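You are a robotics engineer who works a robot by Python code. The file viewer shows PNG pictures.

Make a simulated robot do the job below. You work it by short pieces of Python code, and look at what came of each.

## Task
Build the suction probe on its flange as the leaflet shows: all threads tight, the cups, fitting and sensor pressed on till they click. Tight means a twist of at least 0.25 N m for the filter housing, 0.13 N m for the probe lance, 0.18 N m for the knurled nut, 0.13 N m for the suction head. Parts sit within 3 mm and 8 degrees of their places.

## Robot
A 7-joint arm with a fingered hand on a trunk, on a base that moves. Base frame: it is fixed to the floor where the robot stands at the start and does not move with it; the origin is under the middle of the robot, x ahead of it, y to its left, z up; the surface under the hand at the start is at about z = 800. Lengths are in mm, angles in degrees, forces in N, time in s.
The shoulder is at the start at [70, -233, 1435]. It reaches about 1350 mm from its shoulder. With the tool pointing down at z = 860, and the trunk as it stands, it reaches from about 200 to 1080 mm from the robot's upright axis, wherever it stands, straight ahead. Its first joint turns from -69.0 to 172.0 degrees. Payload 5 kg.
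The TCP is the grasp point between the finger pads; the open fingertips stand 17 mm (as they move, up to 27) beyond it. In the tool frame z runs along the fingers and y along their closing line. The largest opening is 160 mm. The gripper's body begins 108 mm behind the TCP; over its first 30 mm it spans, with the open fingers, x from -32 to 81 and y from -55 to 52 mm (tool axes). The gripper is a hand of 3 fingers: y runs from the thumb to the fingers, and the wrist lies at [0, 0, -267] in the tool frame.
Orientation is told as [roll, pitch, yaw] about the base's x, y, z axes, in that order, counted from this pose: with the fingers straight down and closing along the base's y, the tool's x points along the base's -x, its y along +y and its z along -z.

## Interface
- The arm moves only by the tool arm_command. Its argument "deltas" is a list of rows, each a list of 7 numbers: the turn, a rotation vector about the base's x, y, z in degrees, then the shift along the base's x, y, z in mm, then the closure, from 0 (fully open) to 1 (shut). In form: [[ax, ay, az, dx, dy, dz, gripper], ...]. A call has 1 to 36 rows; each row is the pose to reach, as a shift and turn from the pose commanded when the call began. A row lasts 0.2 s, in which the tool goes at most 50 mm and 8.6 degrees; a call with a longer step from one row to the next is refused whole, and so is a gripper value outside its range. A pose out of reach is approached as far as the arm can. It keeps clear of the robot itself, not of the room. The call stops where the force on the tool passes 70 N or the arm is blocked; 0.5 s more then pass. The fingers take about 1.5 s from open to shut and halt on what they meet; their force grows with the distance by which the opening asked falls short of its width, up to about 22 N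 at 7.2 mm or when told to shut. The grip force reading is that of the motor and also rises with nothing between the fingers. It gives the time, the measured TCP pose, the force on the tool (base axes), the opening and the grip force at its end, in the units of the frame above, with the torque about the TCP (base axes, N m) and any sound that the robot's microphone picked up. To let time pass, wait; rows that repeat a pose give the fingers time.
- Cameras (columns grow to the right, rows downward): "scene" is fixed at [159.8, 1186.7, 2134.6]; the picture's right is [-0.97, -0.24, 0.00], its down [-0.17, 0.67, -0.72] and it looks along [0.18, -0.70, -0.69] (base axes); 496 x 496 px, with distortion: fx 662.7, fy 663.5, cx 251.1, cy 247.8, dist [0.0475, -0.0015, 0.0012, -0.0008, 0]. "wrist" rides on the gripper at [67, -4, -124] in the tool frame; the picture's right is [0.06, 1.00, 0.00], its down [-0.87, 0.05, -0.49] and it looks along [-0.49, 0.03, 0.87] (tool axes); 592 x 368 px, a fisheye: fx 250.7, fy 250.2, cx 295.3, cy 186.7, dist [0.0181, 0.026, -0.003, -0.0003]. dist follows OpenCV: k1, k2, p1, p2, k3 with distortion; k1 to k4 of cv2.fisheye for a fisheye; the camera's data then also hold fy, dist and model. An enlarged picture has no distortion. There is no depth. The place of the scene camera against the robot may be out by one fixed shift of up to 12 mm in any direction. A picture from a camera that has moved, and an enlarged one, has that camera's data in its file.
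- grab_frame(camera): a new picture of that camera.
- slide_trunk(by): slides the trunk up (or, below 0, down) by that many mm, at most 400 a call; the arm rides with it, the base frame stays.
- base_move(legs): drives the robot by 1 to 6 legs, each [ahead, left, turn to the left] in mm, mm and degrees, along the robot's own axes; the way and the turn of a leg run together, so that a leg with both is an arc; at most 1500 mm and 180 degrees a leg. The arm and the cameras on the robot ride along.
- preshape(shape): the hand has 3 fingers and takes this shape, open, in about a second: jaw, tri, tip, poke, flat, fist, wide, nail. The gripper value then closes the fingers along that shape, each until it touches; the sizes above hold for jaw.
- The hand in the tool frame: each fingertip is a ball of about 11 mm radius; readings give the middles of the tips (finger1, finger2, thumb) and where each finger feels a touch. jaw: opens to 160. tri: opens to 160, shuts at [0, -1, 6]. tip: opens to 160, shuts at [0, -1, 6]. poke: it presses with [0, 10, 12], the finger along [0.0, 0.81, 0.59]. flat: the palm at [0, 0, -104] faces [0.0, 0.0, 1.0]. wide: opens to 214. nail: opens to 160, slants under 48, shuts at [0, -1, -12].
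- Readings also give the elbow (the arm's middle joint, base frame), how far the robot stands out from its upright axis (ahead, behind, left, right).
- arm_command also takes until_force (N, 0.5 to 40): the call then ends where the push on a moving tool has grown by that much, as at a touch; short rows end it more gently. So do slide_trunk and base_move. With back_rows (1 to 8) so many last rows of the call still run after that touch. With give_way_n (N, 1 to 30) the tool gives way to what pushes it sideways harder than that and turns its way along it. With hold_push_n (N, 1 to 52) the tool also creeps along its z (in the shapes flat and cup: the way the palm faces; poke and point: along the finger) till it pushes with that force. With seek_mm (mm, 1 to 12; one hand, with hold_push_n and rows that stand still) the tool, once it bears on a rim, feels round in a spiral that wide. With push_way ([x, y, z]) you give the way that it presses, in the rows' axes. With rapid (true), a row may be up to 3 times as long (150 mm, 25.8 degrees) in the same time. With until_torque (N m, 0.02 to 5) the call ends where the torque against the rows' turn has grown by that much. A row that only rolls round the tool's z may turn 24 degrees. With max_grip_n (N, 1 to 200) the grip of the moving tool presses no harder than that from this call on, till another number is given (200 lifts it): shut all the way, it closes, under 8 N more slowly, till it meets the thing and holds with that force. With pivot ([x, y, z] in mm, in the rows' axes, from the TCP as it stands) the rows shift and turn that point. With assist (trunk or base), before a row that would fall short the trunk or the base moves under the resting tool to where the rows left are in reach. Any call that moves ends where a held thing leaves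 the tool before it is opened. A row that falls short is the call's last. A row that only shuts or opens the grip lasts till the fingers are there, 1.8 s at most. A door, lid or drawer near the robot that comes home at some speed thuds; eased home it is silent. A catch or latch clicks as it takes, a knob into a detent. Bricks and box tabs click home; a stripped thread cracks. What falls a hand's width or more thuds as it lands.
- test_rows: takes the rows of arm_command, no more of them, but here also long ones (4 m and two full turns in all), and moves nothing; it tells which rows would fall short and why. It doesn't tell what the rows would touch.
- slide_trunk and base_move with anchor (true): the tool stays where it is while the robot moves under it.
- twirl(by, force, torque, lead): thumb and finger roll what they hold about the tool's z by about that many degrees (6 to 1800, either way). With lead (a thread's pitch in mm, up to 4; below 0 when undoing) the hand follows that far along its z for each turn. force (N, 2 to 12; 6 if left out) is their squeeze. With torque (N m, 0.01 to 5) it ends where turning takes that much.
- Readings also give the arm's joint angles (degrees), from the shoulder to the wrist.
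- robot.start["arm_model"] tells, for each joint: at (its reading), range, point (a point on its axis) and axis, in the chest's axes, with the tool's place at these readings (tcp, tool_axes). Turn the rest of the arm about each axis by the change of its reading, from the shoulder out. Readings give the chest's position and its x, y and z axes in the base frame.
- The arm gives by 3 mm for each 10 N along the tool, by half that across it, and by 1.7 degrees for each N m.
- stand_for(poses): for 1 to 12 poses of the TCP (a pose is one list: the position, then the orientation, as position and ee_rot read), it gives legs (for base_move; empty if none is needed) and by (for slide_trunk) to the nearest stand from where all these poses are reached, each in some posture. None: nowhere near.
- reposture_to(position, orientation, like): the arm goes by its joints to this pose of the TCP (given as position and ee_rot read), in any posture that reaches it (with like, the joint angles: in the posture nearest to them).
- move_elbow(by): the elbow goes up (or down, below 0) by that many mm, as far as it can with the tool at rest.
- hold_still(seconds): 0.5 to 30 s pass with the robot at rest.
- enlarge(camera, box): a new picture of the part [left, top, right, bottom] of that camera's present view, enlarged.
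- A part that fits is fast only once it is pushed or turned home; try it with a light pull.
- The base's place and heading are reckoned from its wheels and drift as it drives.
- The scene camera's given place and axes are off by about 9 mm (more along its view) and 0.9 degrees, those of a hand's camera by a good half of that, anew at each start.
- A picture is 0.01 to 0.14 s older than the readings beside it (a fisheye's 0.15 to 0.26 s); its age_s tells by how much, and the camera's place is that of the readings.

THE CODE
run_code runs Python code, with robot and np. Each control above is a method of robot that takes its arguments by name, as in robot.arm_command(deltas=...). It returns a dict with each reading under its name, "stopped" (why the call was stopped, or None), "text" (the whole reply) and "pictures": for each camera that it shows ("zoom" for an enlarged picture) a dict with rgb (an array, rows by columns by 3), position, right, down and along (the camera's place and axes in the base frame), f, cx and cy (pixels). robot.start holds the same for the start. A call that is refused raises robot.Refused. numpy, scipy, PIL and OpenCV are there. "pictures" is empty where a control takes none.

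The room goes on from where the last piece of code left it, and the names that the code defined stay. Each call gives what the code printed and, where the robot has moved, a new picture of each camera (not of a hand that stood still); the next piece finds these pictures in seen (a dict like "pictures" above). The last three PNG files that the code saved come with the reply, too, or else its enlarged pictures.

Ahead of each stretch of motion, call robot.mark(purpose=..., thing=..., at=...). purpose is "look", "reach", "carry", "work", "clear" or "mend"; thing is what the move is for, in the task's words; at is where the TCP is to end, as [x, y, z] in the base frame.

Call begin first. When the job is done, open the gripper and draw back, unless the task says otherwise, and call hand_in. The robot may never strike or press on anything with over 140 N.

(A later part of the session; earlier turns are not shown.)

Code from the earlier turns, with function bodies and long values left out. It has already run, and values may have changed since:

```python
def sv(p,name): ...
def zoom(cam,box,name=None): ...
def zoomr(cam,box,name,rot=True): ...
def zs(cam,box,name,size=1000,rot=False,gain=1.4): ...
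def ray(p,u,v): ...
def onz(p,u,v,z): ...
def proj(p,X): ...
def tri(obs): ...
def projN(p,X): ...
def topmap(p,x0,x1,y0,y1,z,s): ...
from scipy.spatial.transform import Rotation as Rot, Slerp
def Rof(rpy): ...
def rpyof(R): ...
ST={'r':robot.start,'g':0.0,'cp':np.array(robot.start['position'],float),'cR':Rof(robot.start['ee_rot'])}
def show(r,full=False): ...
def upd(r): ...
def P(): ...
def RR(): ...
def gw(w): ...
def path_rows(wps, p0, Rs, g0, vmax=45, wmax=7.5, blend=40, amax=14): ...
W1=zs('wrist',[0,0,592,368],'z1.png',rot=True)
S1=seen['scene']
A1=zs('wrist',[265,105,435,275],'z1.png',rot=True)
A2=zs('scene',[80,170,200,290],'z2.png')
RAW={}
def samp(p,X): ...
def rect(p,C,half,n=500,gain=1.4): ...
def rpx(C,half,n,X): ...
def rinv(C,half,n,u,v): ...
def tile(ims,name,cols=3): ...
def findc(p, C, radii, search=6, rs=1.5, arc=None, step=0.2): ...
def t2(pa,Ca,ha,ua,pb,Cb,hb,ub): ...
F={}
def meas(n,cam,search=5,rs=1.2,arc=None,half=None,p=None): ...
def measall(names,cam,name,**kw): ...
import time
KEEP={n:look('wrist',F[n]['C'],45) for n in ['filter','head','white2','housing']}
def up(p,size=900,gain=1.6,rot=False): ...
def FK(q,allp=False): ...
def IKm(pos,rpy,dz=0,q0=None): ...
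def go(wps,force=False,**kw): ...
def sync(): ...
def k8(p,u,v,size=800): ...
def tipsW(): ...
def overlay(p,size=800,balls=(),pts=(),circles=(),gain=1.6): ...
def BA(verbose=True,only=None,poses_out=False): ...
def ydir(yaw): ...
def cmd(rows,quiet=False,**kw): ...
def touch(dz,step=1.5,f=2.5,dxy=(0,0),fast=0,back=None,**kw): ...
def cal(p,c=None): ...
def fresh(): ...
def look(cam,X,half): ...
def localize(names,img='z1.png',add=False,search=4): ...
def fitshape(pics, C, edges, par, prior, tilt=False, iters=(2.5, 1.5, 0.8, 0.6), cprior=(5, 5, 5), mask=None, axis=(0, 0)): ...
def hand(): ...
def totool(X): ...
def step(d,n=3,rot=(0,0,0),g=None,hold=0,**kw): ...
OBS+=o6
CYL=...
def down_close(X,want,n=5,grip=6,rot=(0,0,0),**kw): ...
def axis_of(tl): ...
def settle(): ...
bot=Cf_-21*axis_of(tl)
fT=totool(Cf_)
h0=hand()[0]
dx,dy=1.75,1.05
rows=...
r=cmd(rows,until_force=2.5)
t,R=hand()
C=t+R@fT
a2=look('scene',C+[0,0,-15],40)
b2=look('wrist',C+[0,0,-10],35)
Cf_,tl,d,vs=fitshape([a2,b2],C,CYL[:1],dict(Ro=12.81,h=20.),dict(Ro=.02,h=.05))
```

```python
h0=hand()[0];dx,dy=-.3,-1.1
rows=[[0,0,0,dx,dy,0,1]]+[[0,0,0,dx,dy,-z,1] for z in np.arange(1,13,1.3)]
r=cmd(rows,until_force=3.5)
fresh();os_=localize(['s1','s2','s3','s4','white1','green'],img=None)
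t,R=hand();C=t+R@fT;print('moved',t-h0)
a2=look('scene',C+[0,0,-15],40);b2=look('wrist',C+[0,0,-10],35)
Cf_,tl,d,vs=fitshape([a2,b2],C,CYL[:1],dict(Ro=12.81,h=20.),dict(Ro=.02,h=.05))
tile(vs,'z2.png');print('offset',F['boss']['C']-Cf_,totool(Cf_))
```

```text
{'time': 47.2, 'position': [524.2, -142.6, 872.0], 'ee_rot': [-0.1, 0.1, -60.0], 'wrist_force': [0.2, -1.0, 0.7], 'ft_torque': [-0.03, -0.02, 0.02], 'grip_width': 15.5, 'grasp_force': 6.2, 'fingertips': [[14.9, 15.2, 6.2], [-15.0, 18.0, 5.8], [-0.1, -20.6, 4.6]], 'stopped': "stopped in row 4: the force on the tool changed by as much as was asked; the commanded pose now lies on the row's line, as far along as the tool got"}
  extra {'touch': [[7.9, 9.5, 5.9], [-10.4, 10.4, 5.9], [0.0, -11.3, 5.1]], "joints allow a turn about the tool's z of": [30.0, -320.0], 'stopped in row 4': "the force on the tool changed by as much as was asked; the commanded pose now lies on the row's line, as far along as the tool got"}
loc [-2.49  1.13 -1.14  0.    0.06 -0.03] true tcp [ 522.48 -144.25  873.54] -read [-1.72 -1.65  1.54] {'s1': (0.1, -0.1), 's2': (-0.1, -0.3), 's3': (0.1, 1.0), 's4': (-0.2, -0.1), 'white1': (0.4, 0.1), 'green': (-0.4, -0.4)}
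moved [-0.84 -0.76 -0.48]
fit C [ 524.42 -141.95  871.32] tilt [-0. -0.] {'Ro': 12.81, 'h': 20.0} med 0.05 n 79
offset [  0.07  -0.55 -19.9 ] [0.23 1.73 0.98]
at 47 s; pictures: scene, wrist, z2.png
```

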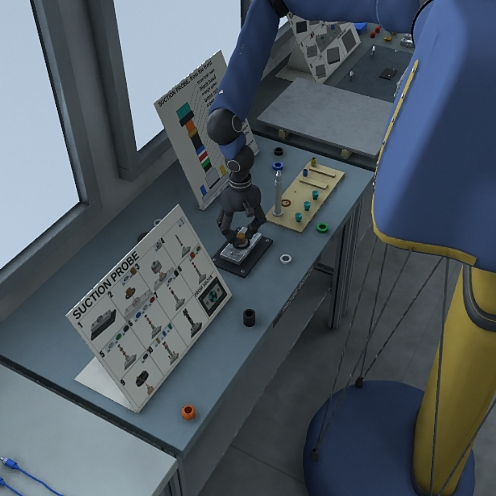

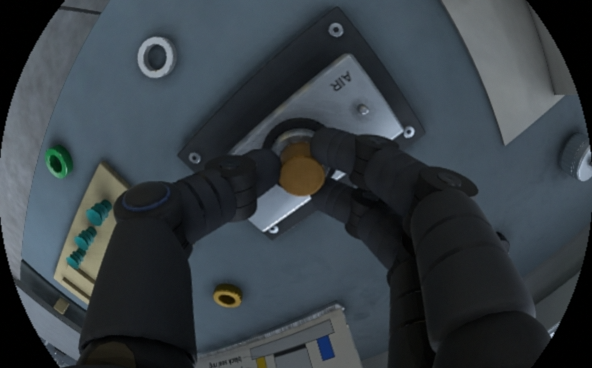

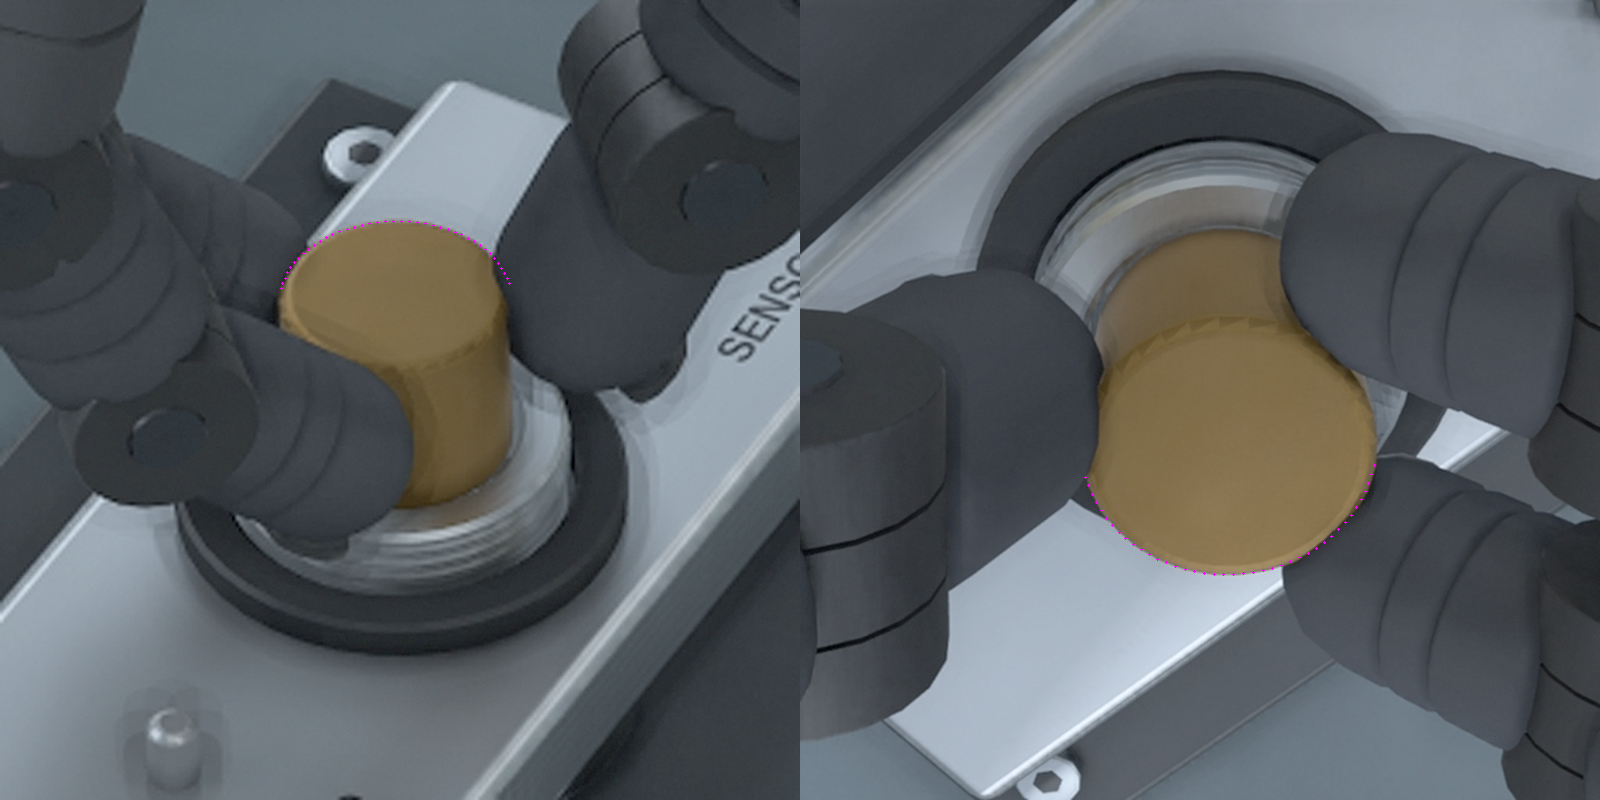

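```python
CYL2=[(lambda d:d['Ro'],lambda d:0,'far'),(lambda d:d['Ro'],lambda d:(-d['h']*.9,-d['h']*.1),'line')]
Cf_,tl,d,vs=fitshape([a2,b2],Cf_,CYL,dict(Ro=12.81,h=20.),dict(Ro=.02,h=.05),tilt=True,iters=(1,.7,.5))
bot=Cf_-21*axis_of(tl);print('bottom',bot,'offset',F['boss']['C']-bot)
a3=look('scene',F['boss']['C'],22);b3=look('wrist',F['boss']['C'],22)
cc=[(F['boss']['C']+[0,0,.5],13.9),(F['boss']['C']+[0,0,.5],18.1)]
tile(vs+[overlay(a3,circles=cc),overlay(b3,circles=cc)],'z2.png',2)
```

```text
fit C [ 524.58 -142.08  871.29] tilt [0.88 0.56] {'Ro': 12.8, 'h': 20.01} med 0.09 n 219
bottom [ 524.38 -141.76  850.29] offset [ 0.11 -0.74  1.13]
at 47 s; pictures: z2.png
```

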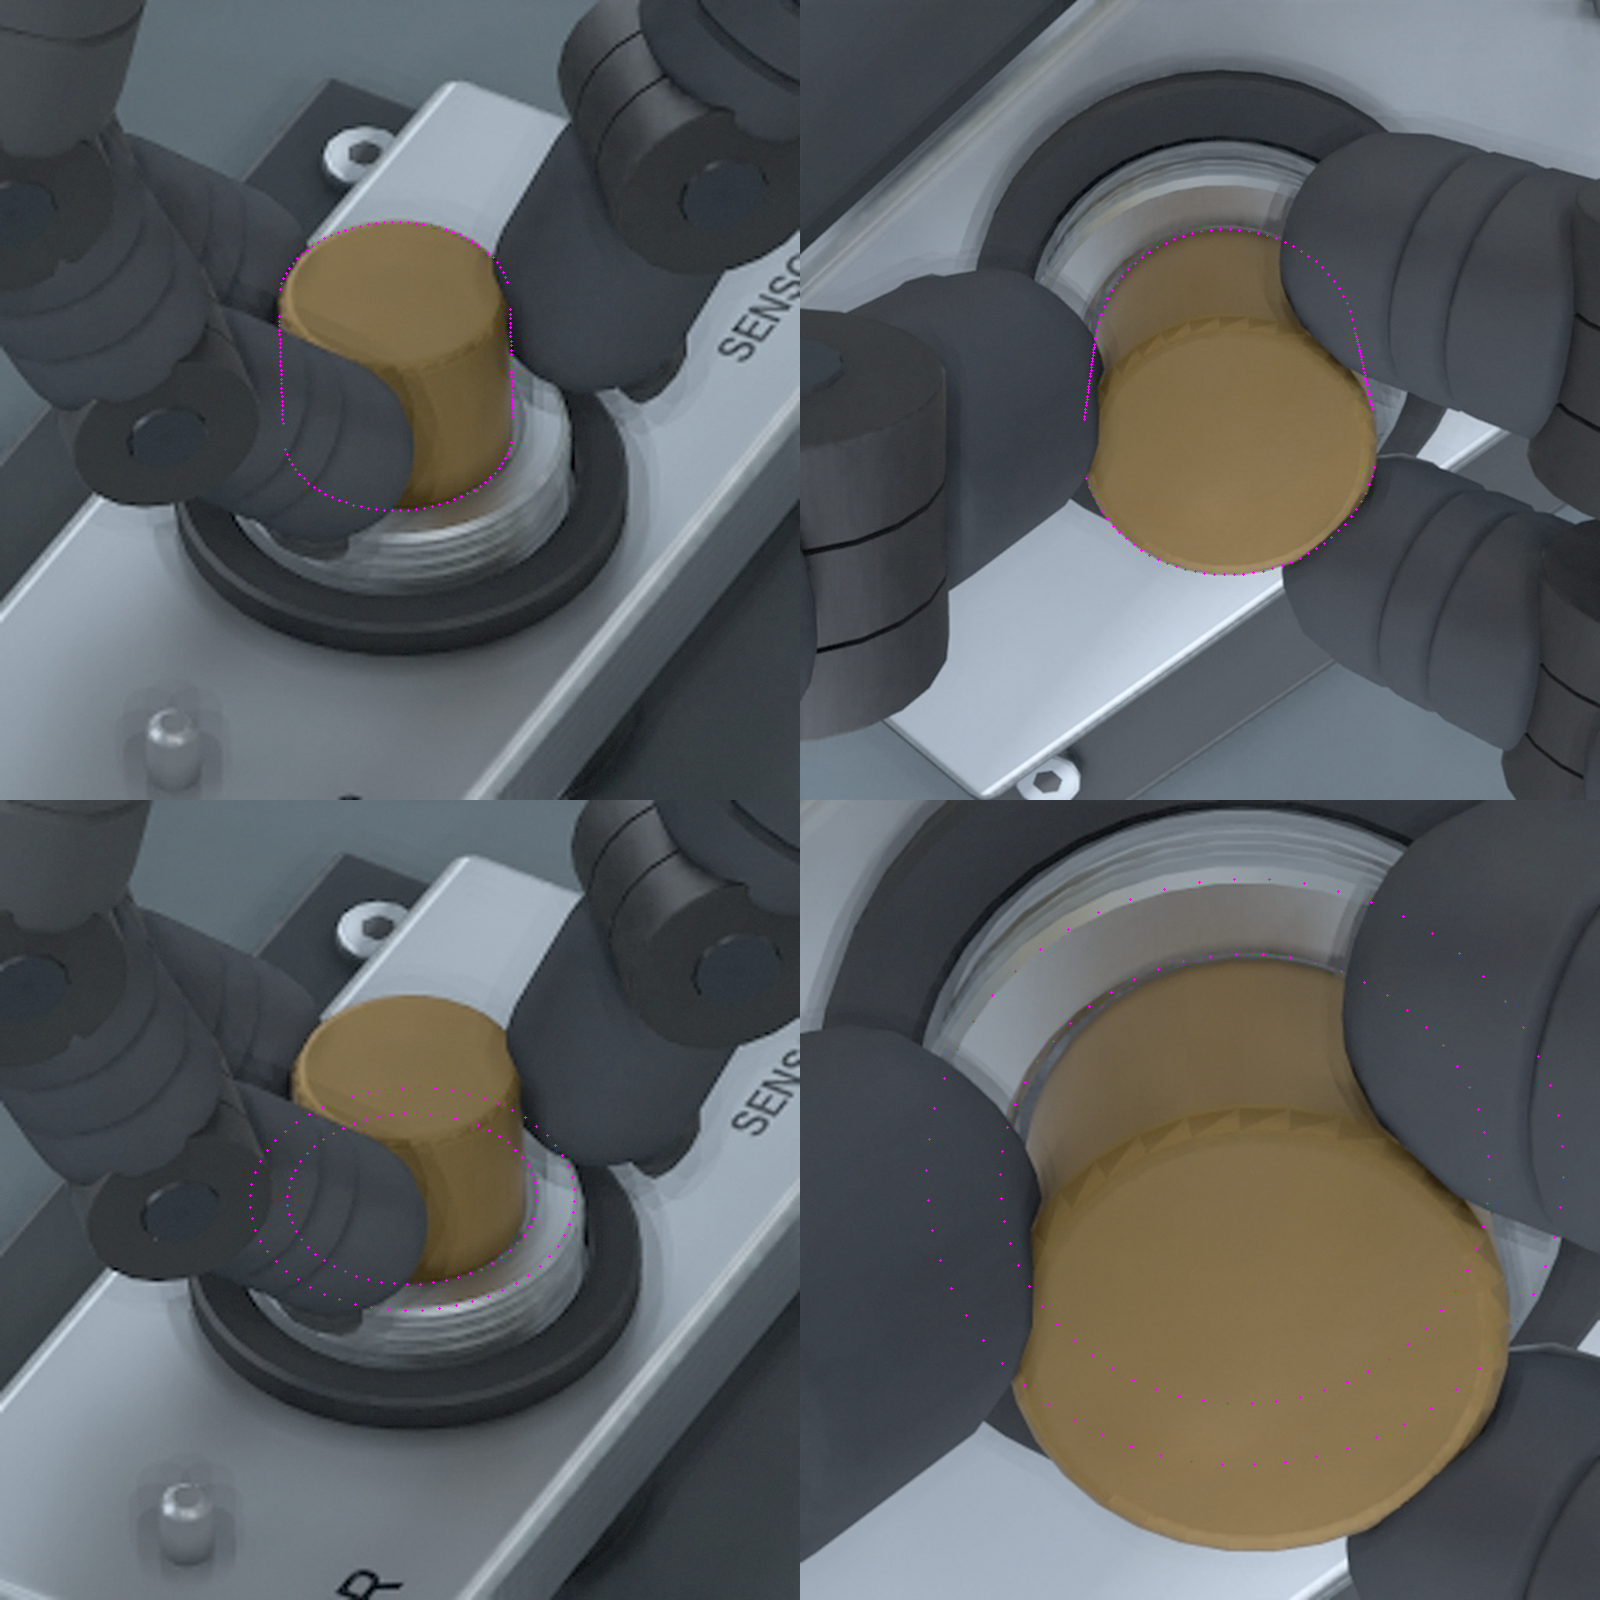

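```python
h0=hand()[0];dx,dy=-.1,-.9
rows=[[0,0,0,dx,dy,0.3,1]]+[[0,0,0,dx,dy,-z,1] for z in np.arange(.5,12,1.3)]
r=cmd(rows,until_force=3.5)
fresh();os_=localize(['s1','s2','s3','s4','white1','green'],img=None)
t,R=hand();C=t+R@fT;print('moved',t-h0)
a2=look('scene',C+[0,0,-15],40);b2=look('wrist',C+[0,0,-10],35)
Cf_,tl,d,vs=fitshape([a2,b2],C,CYL[:1],dict(Ro=12.81,h=20.),dict(Ro=.02,h=.05))
tile(vs,'z2.png');print('offset',F['boss']['C']-Cf_,totool(Cf_))
```

```text
{'time': 48.8, 'position': [524.9, -142.4, 870.6], 'ee_rot': [-0.1, 0.1, -60.0], 'wrist_force': [0.9, -1.1, 0.2], 'ft_torque': [0.01, -0.01, 0.02], 'grip_width': 16.9, 'grasp_force': 6.9, 'fingertips': [[14.9, 15.2, 6.2], [-15.0, 18.0, 5.8], [0.0, -20.9, 3.7]], 'stopped': "stopped in row 5: the force on the tool changed by as much as was asked; the commanded pose now lies on the row's line, as far along as the tool got"}
  extra {'touch': [[8.3, 9.9, 5.6], [-9.5, 10.8, 6.4], [0.2, -10.3, 3.9]], "joints allow a turn about the tool's z of": [30.0, -320.0], 'stopped in row 5': "the force on the tool changed by as much as was asked; the commanded pose now lies on the row's line, as far along as the tool got"}
loc [-1.26  0.48  0.08  0.05  0.01  0.02] true tcp [ 524.06 -143.38  870.71] -read [-0.84 -0.98  0.11] {'s1': (-0.4, 0.2), 's2': (0.0, -0.1), 's3': (0.2, 0.5), 's4': (0.1, -0.7), 'white1': (0.3, 0.1), 'green': (-0.2, -0.1)}
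moved [-0.01 -0.59 -1.29]
fit C [ 524.32 -142.35  870.84] tilt [-0.  0.] {'Ro': 12.81, 'h': 20.0} med 0.05 n 80
offset [  0.17  -0.15 -19.42] [0.44 1.74 0.17]
at 49 s; pictures: scene, wrist, z2.png
```

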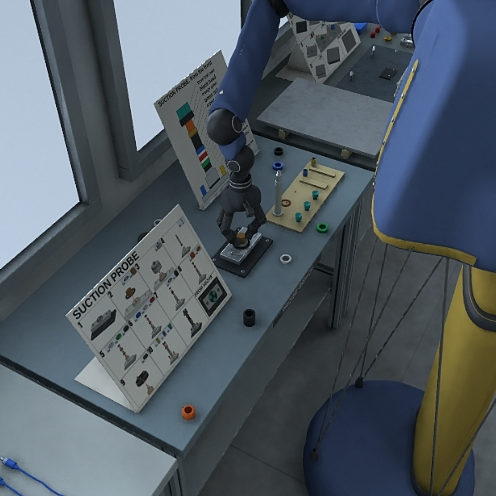

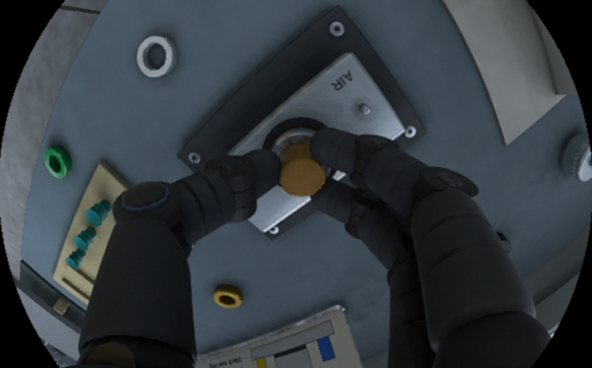

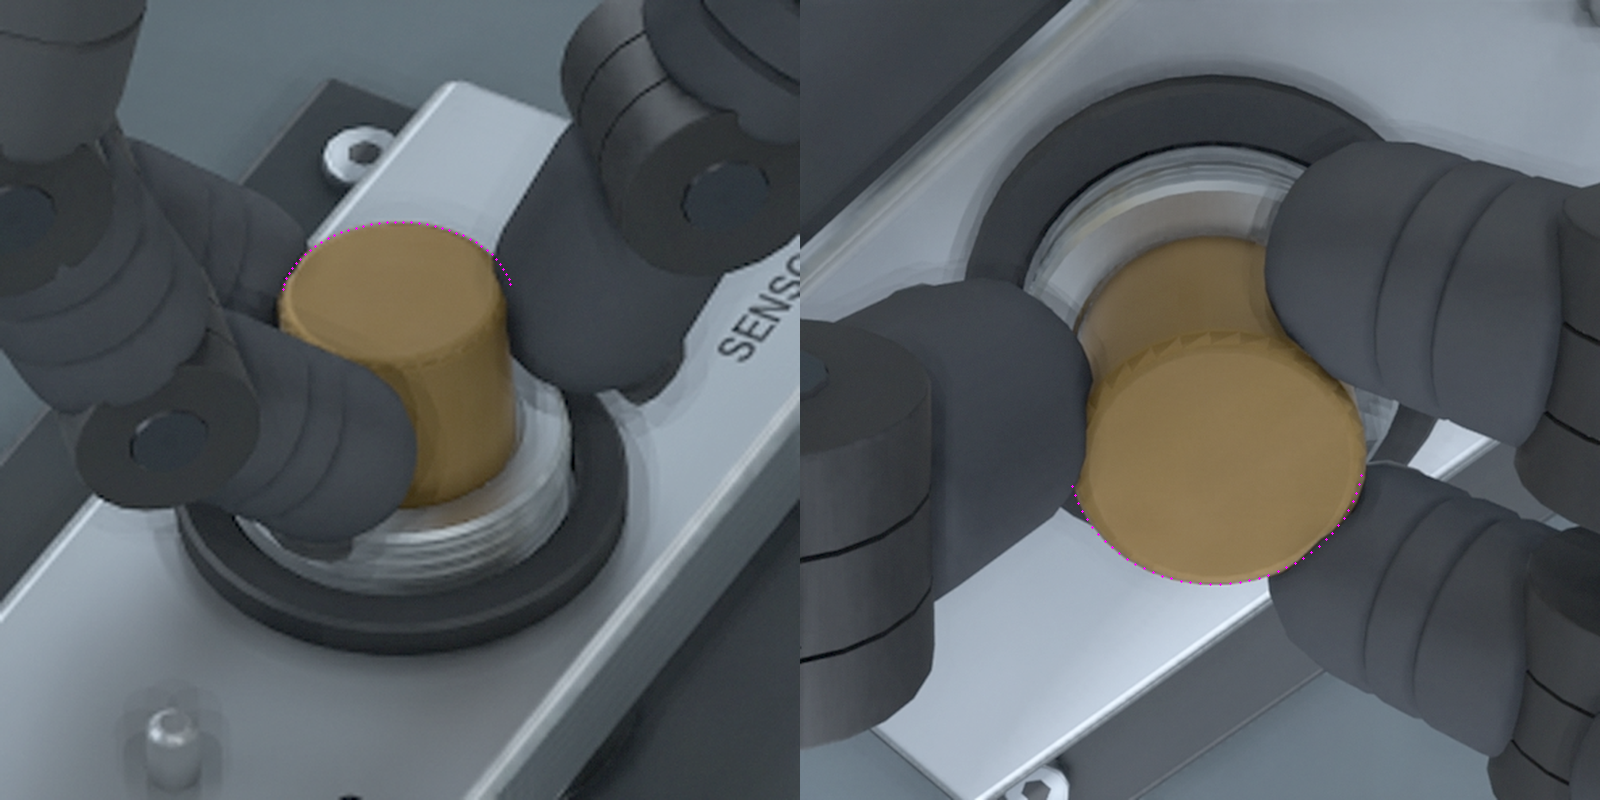

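```python
Cf_,tl,d,vs=fitshape([a2,b2],Cf_,CYL2,dict(Ro=12.81,h=20.),dict(Ro=.02,h=.05),tilt=True,iters=(1.2,.7,.5),axis=(1,1))
bot=Cf_-21*axis_of(tl);print('bottom',bot,'offset',F['boss']['C']-bot)
a3=look('scene',F['boss']['C']+[0,0,8],22);b3=look('wrist',F['boss']['C'],22)
tile(vs+[up(a3,800),up(b3,800)],'z2.png',2)
```

```text
fit C [ 524.72 -142.48  870.61] tilt [-0.35  1.3 ] {'Ro': 12.8, 'h': 20.0} med 0.1 n 145
bottom [ 524.24 -142.61  849.62] offset [0.25 0.11 1.81]
at 49 s; pictures: z2.png
```

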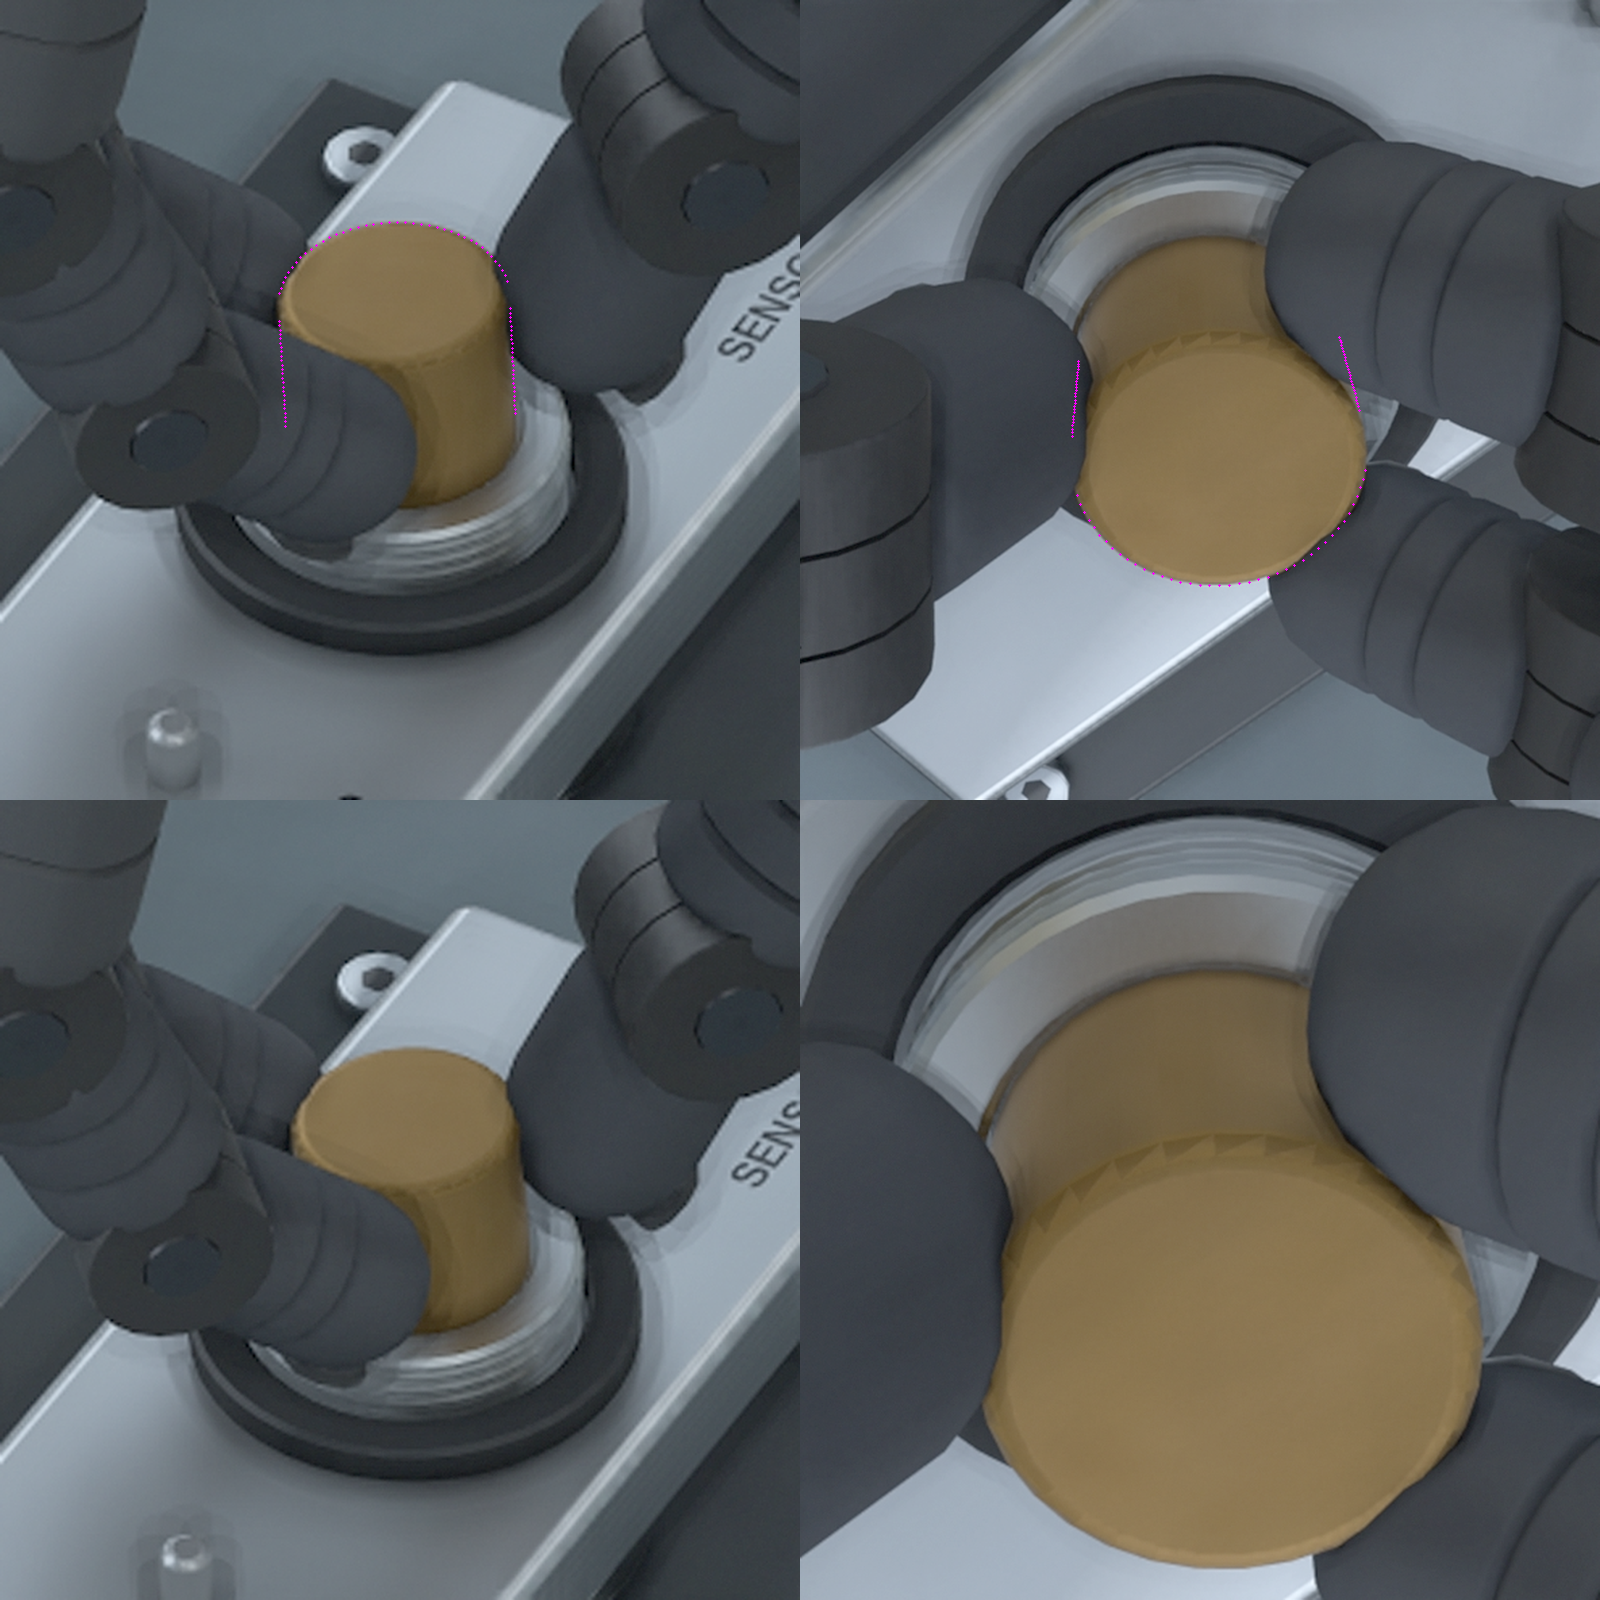

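```python
robot.mark(purpose='clear',thing='filter',at=list(P()))
r=cmd([[0,0,0,0,0,0,gw(32)],[0,0,0,0,0,0,gw(32)]])
fresh();os_=localize(['s1','s2','s3','s4','white1','green'],img=None)
a2=look('scene',F['boss']['C']+[0,0,8],35);b2=look('wrist',F['boss']['C']+[0,0,8],35)
tile([up(a2,800),up(b2,800)],'z2.png')
```

```text
{'time': 50.1, 'position': [524.5, -142.3, 870.2], 'ee_rot': [-0.1, 0.1, -60.0], 'wrist_force': [0.3, 0.0, 0.7], 'ft_torque': [0.0, -0.03, -0.02], 'grip_width': 32.6, 'grasp_force': 0.0, 'fingertips': [[14.7, 26.0, 5.8], [-15.2, 26.6, 7.4], [0.3, -27.7, 3.9]], 'stopped': None}
  extra {'mean force': [0.3, -0.48, 0.06], "joints allow a turn about the tool's z of": [30.0, -320.0]}
loc [-1.31  0.56  0.02  0.06 -0.    0.01] true tcp [ 523.61 -143.34  870.39] -read [-0.89 -1.04  0.19] {'s1': (-0.3, 0.2), 's2': (-0.1, -0.1), 's3': (0.1, 0.7), 's4': (0.3, -0.6), 'white1': (0.2, 0.2), 'green': (-0.2, -0.1)}
at 50 s; pictures: scene, wrist, z2.png
```

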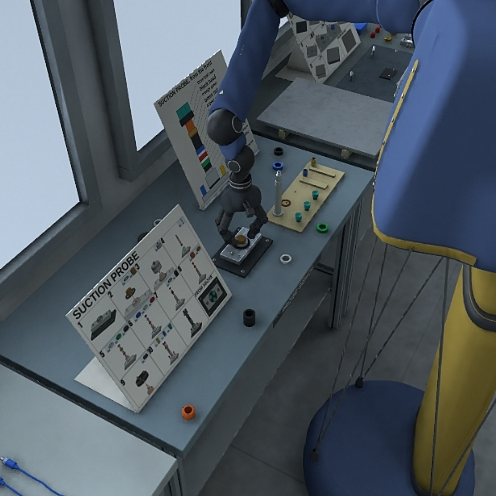

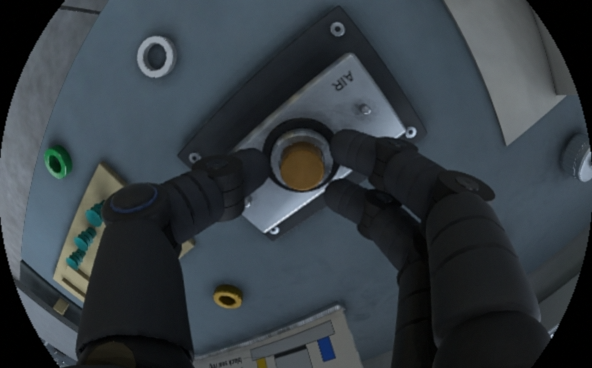

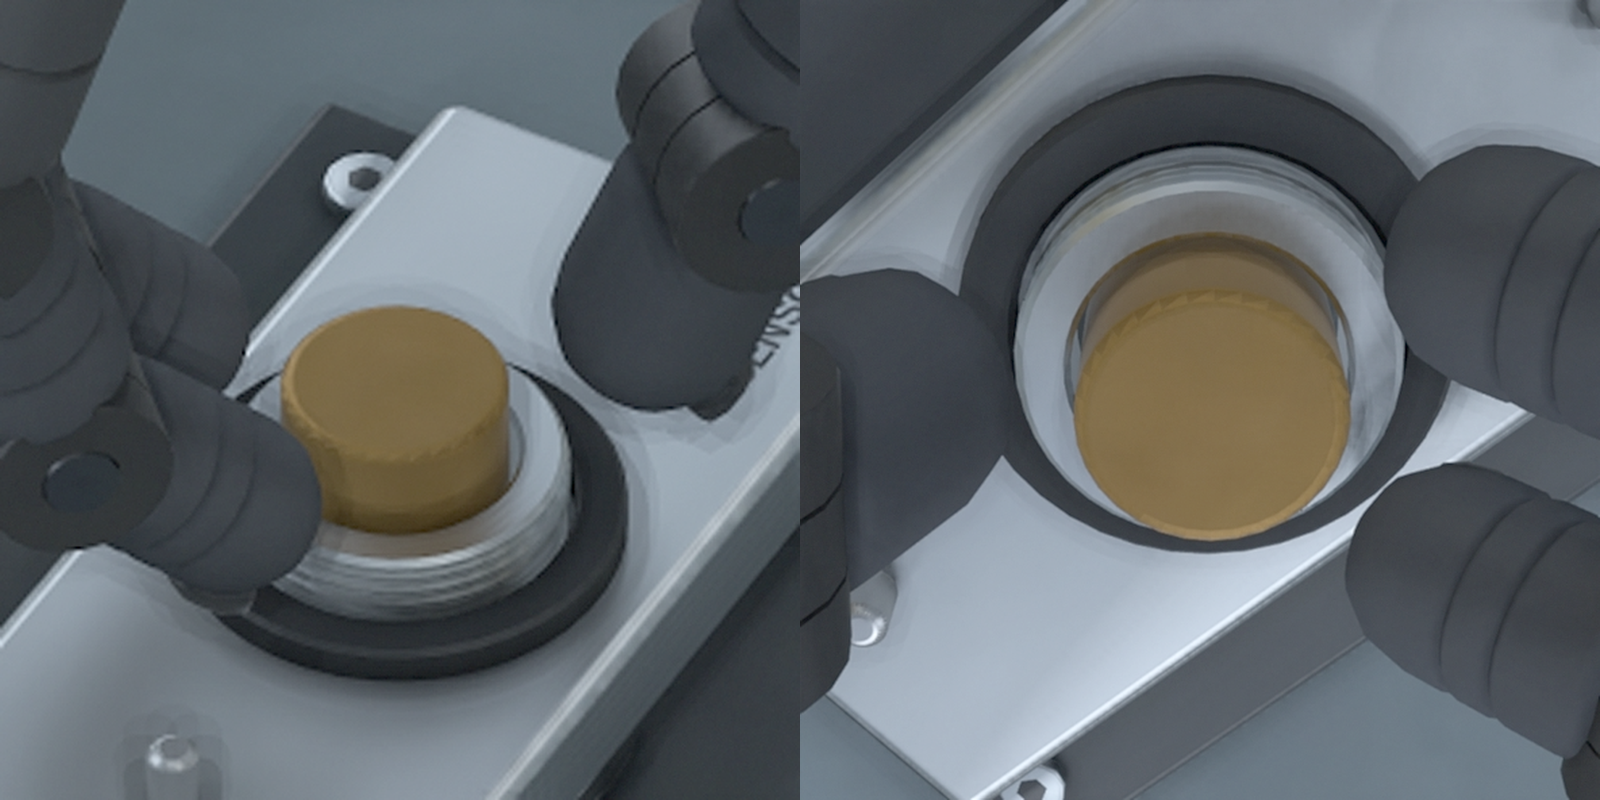

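```python
Cf_,tl,d,vs=fitshape([a2,b2],F['boss']['C']+[0,0,10],CYL2,dict(Ro=12.81,h=9.),dict(Ro=.02,h=.05),tilt=True)
def oldpic(p,cam):
    p['cam']=cam;return cal(p)
A1c,A2c,W1c,S0c=oldpic(A1,'wrist'),oldpic(A2,'scene'),oldpic(W1,'wrist'),oldpic(dict(S1),'scene')
ca,sa=np.cos(np.radians(15.6)),np.sin(np.radians(15.6))
def bench(X): X=np.array(X);return np.array([ca*X[0]-sa*X[1],sa*X[0]+ca*X[1],X[2]])
def unbench(B): return np.array([ca*B[0]+sa*B[1],-sa*B[0]+ca*B[1],B[2]])
X,e=tri([k8(A1c,999-72,999-533,1000),k8(A2c,818,283,1000)]);print('L1 top right',X,bench(X),e)
for n,uw,us in[('L1 bot right',(410,666),(232,296)),('L2 bot left',(567,527),(202,210)),('L2 top right',(988,300),(220,50)),('L2 bot right',(746,540),(259,151))]:
    X,e=tri([k8(W1c,999-uw[0],999-uw[1],1000),(S0c,*us)]);print(n,X,bench(X),e)
for uv in[(487,784),(252,791)]: X=onz(*k8(A1c,999-uv[0],999-uv[1],1000),802);print('foot',X,bench(X))
for n in F: print(n,bench(F[n]['C']))
HK=cal(KEEP['housing']);tile([up(HK,900)],'z2.png')
```

```text
fit C [ 524.92 -143.23  861.01] tilt [ 0.1  -1.62] {'Ro': 12.8, 'h': 9.0} med 0.05 n 174
L1 top right [ 651.33  -16.1  1066.42] [ 631.67  159.64 1066.42] [array([-0. , -0.6]), array([-0.2, -0.2])]
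L1 bot right [506.48  26.12 803.72] [480.8  161.36 803.72] [array([0.1, 0.2]), array([0.2, 0. ])]
L2 bot left [ 685.56 -295.18  804.47] [739.69 -99.95 804.47] [array([0.3, 0.9]), array([1. , 0.4])]
L2 top right [ 719.69 -665.63 1147.17] [ 872.18 -447.57 1147.17] [array([1.2, 0.2]), array([ 0.4, -0.1])]
L2 bot right [ 585.24 -629.51  812.51] [ 732.97 -448.93  812.51] [array([0.7, 0.1]), array([ 0.3, -0.3])]
foot [691.61 -27.01 802.  ] [673.4  159.97 802.  ]
foot [705.32  56.25 802.  ] [664.21 243.86 802.  ]
s1 [590.48  75.59 814.11]
s2 [496.65  75.61 814.11]
s3 [496.57 -68.13 814.12]
boss [543.49   3.8  851.42]
pinA [538.99  57.17 841.65]
pinS [539.39 -44.36 841.51]
cup1 [ 457.12 -191.83  835.26]
cup2 [ 457.51 -251.77  835.26]
cup3 [ 457.93 -311.67  835.27]
seal [ 490.68 -375.54  822.8 ]
green [ 380.78 -200.61  813.71]
lancetop [ 527.12 -190.97  974.09]
fitting [ 534.52 -396.71  837.78]
white1 [417.52 -32.58 809.68]
nut [ 635.8  -191.84  814.99]
blue [ 640.25 -407.19  813.71]
short [ 666.7  -462.35  830.16]
s4 [590.37 -68.1  814.11]
filter [678.9   76.4  822.15]
head [806.42  98.86 818.62]
white2 [823.43  18.   809.69]
housing [757.49 260.   834.59]
washer [ 529.   -247.15  813.64]
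long [395.98 217.48 837.18]
sensor [ 529.49 -449.95  850.  ]
sealb [ 487.89 -377.11  822.77]
red [772.19 365.77 813.71]
at 50 s; pictures: z2.png
```

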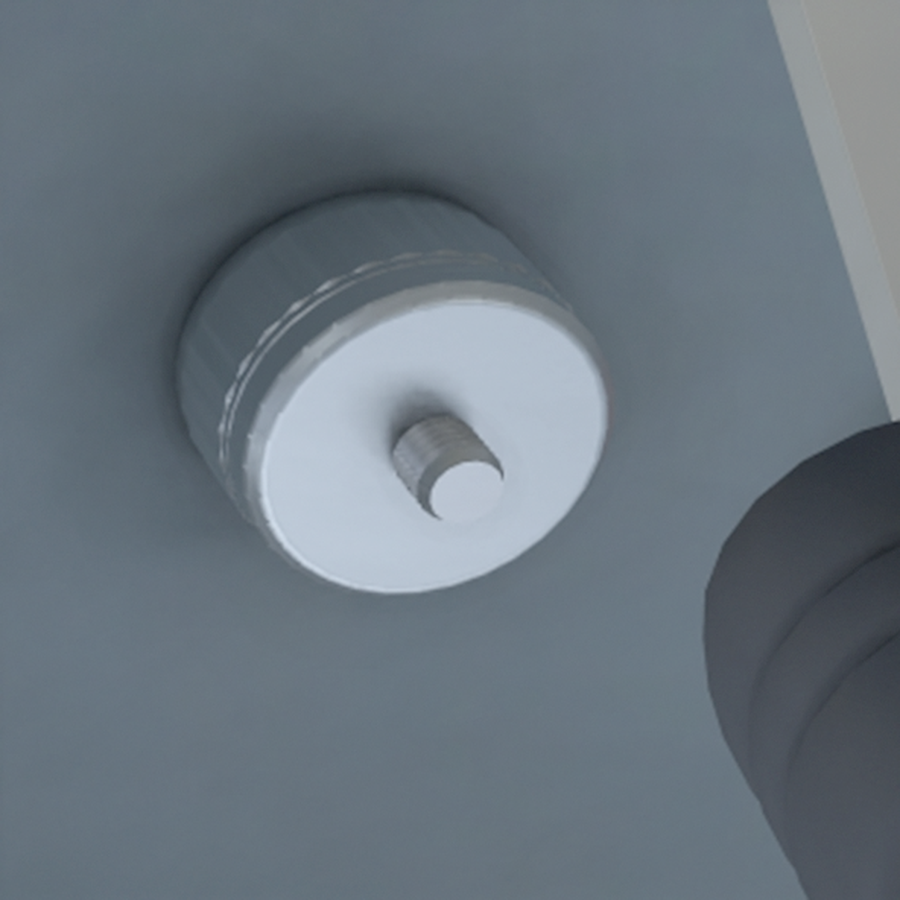

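```python
for uv in[(100,162),(900,211)]: X=onz(*k8(A1c,999-uv[0],999-uv[1],1000),801);print('back edge',bench(X))
X,e=tri([k8(A1c,999-772,999-98,1000),k8(A2c,430,102,1000)]);print('window frame corner',bench(X),e)
def hand_spheres(w):
    h=w/2;S=[]
    for sx,sy in((15,1),(-15,1),(0,-1)):
        S+=[(sx,sy*(h+11),6,12),(sx,sy*(h+28),-15,14),(sx,sy*(h*.85+42),-48,16),(sx,sy*(h*.4+42),-85,16)]
    S+=[(0,22,-135,36),(0,-22,-135,36),(0,0,-180,46),(0,0,-230,42),(0,0,-267,48),(0,0,-330,58),(70,-4,-128,22),(45,-4,-150,20)]
    return np.array(S,float)
def d_quad(B,y0,y1,a,b):
    a=np.array(a,float);b=np.array(b,float);q=B[[0,2]];t=np.clip((q-a)@(b-a)/((b-a)@(b-a)),0,1)
    return np.hypot(np.linalg.norm(q-a-t*(b-a)),B[1]-np.clip(B[1],y0,y1))
POSTS={'lance':(F['lancetop']['C'].copy(),12)}
WALL=[880.]
def clear(wps,skip=(),**kw):
    rows,_,_,_=path_rows(wps,ST['cp'],ST['cR'],ST['g'],vmax=15,blend=kw.get('blend',40),amax=15);best={}
    for r_ in rows:
        p=ST['cp']+r_[3:6];R=Rot.from_rotvec(r_[:3],degrees=True).as_matrix()@ST['cR']
        for s in hand_spheres(max(160*(1-r_[6]),kw.get('w',0))):
            X=p+R@s[:3];B=bench(X)
            D=dict(L1=d_quad(B,160,585,(480,802),(632,1067)),L1s=d_quad(B,244,500,(666,802),(620,1040)),L2=d_quad(B,-449,-100,(735,802),(872,1150)),wall=WALL[0]-B[0])
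            for n,(T,rr) in POSTS.items(): D[n]=np.hypot(max(np.hypot(*(X-T)[:2])-rr,0),max(X[2]-T[2],0))
            for n,v in D.items():
                if n not in skip and(n not in best or v-s[3]<best[n]): best[n]=round(v-s[3])
    print('clearance',best);return min(best.values())
o=[o for o in OBS if o['n']=='housing'][0];print(onz(cal(o['p']),*o['uv'],834))
sync();p=P();H=F['housing']['C'];hb=bench(H)
wp=[(p+[0,0,28],None,None),(unbench([690,35,905]),[0,0,-25],gw(60)),(unbench([775,130,900]),[0,0,5],gw(68)),(unbench([hb[0]+5,hb[1]-12,897]),[0,0,15],gw(72)),([H[0],H[1],878],[0,0,15],gw(72))]
clear(wp,blend=50);go(wp,test=True,blend=50)
```

```text
back edge [961.89 408.74 801.  ]
back edge [962.    24.42 801.  ]
window frame corner [854.01  66.64 976.45] [array([-3. , 18.2]), array([ 7.6, 11.4])]
[800.32  47.34 834.  ]
clearance {'L1': 62, 'L1s': 48, 'L2': 104, 'wall': 52, 'lance': 127}
15 every row is in reach
fingertips at the last pose, as now bent (base frame): [[778.0, 67.0, 872.0], [807.0, 75.0, 871.0], [806.0, 19.0, 874.0]]
at 50 s; pictures: scene, wrist
```

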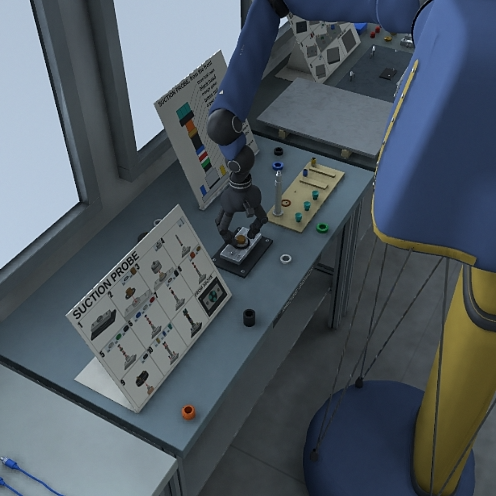

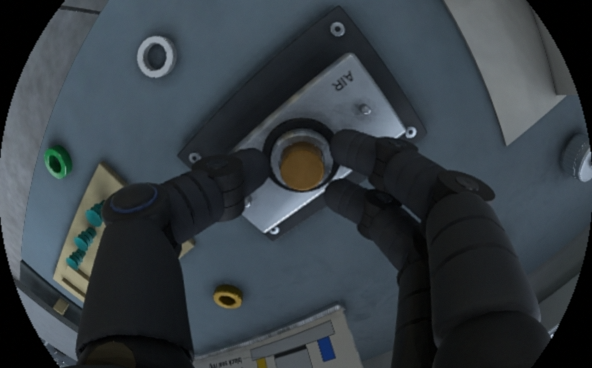

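```python
WALL[0]=915.
robot.mark(purpose='reach',thing='filter housing',at=[H[0],H[1],832])
r=go(wp,blend=50,hold=2);print(r['joint angles'],r['elbow'])
fresh();os_=localize(['red','head','white2'],img='z1.png')
b2=look('wrist',H,60);tile([up(b2,800)],'z2.png')
```

```text
{'time': 53.6, 'position': [800.1, 43.8, 877.1], 'ee_rot': [0.2, -0.3, 15.0], 'wrist_force': [-0.2, 0.5, -0.1], 'ft_torque': [-0.03, 0.03, -0.02], 'grip_width': 71.3, 'grasp_force': 0.0, 'fingertips': [[14.5, 46.3, 6.8], [-15.0, 46.6, 7.0], [-0.1, -47.6, 5.6]], 'stopped': None}
  extra {'mean force': [0.43, 0.35, -0.13], "joints allow a turn about the tool's z of": [130.0, -240.0]}
  err [ 0.59 -2.92 -0.9 ]
[81.9, 9.5, -115.1, 75.9, -62.3, -2.0, 52.8] [623.8, -290.8, 1435.2]
loc [ 0.73 -0.42  0.02  0.01 -0.    0.05] true tcp [799.51  44.38 876.86] -read [-0.59  0.58 -0.24] {'head': (-0.7, -0.2), 'white2': (0.9, 0.1)}
at 54 s; pictures: scene, wrist, z1.png, z2.png
```

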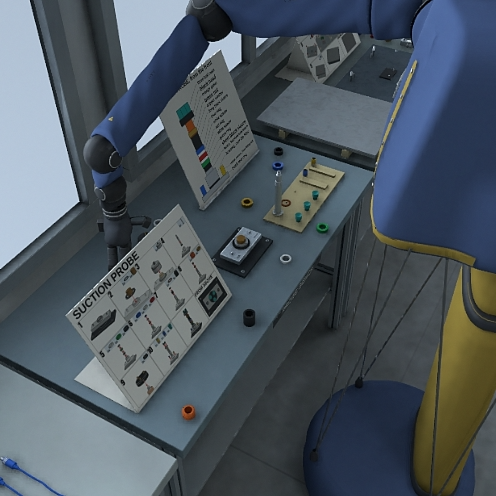

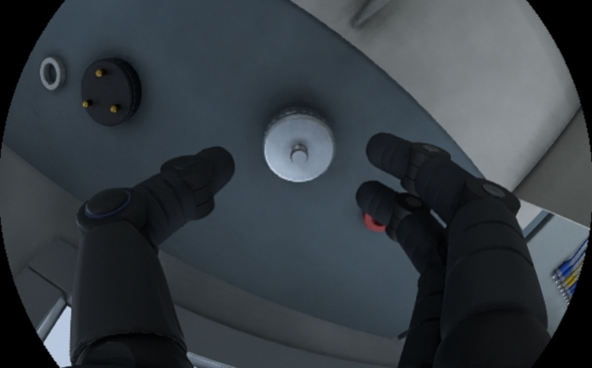

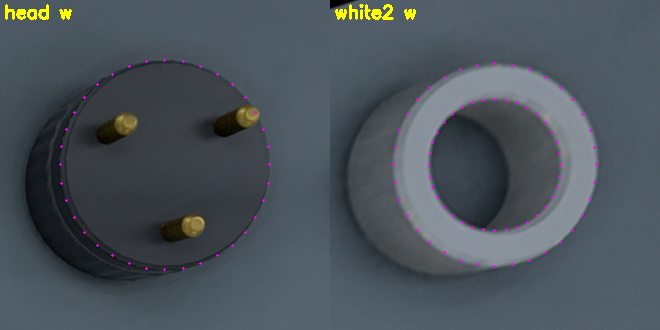

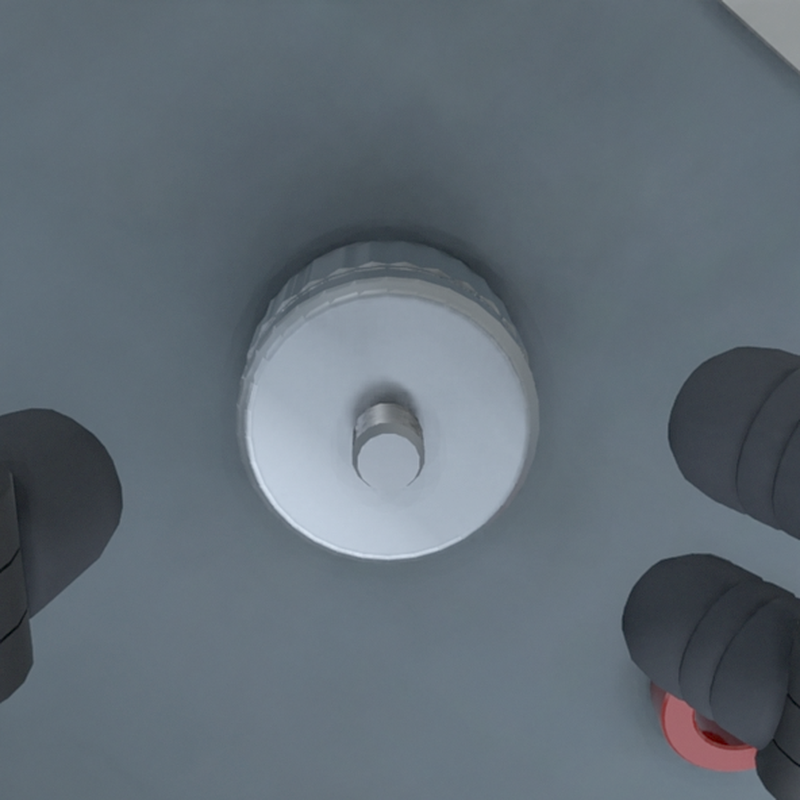

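```python
b2=look('wrist',H,38)
HOUS=[(lambda d:d['Rt'],lambda d:0,'all'),(lambda d:d['Ro'],lambda d:-d['h'],'near',60),(lambda d:d['Rs'],lambda d:d['hs'],'near',85)]
Ch,tl,dH,vs=fitshape([HK,b2],[H[0],H[1],835],HOUS,dict(Rt=23.7,Ro=26.,h=33.,Rs=4.9,hs=12.),dict(Rt=.7,Ro=1,h=3,Rs=.5,hs=3),iters=(2,1,.6,.5))
tile(vs,'z2.png');print(totool(Ch))
```

```text
fit C [799.62  47.01 834.98] tilt [-0. -0.] {'Rt': 24.02, 'Ro': 24.51, 'h': 33.41, 'Rs': 5.05, 'hs': 12.22} med 0.1 n 280
[-0.36  1.6  41.45]
at 54 s; pictures: z2.png
```

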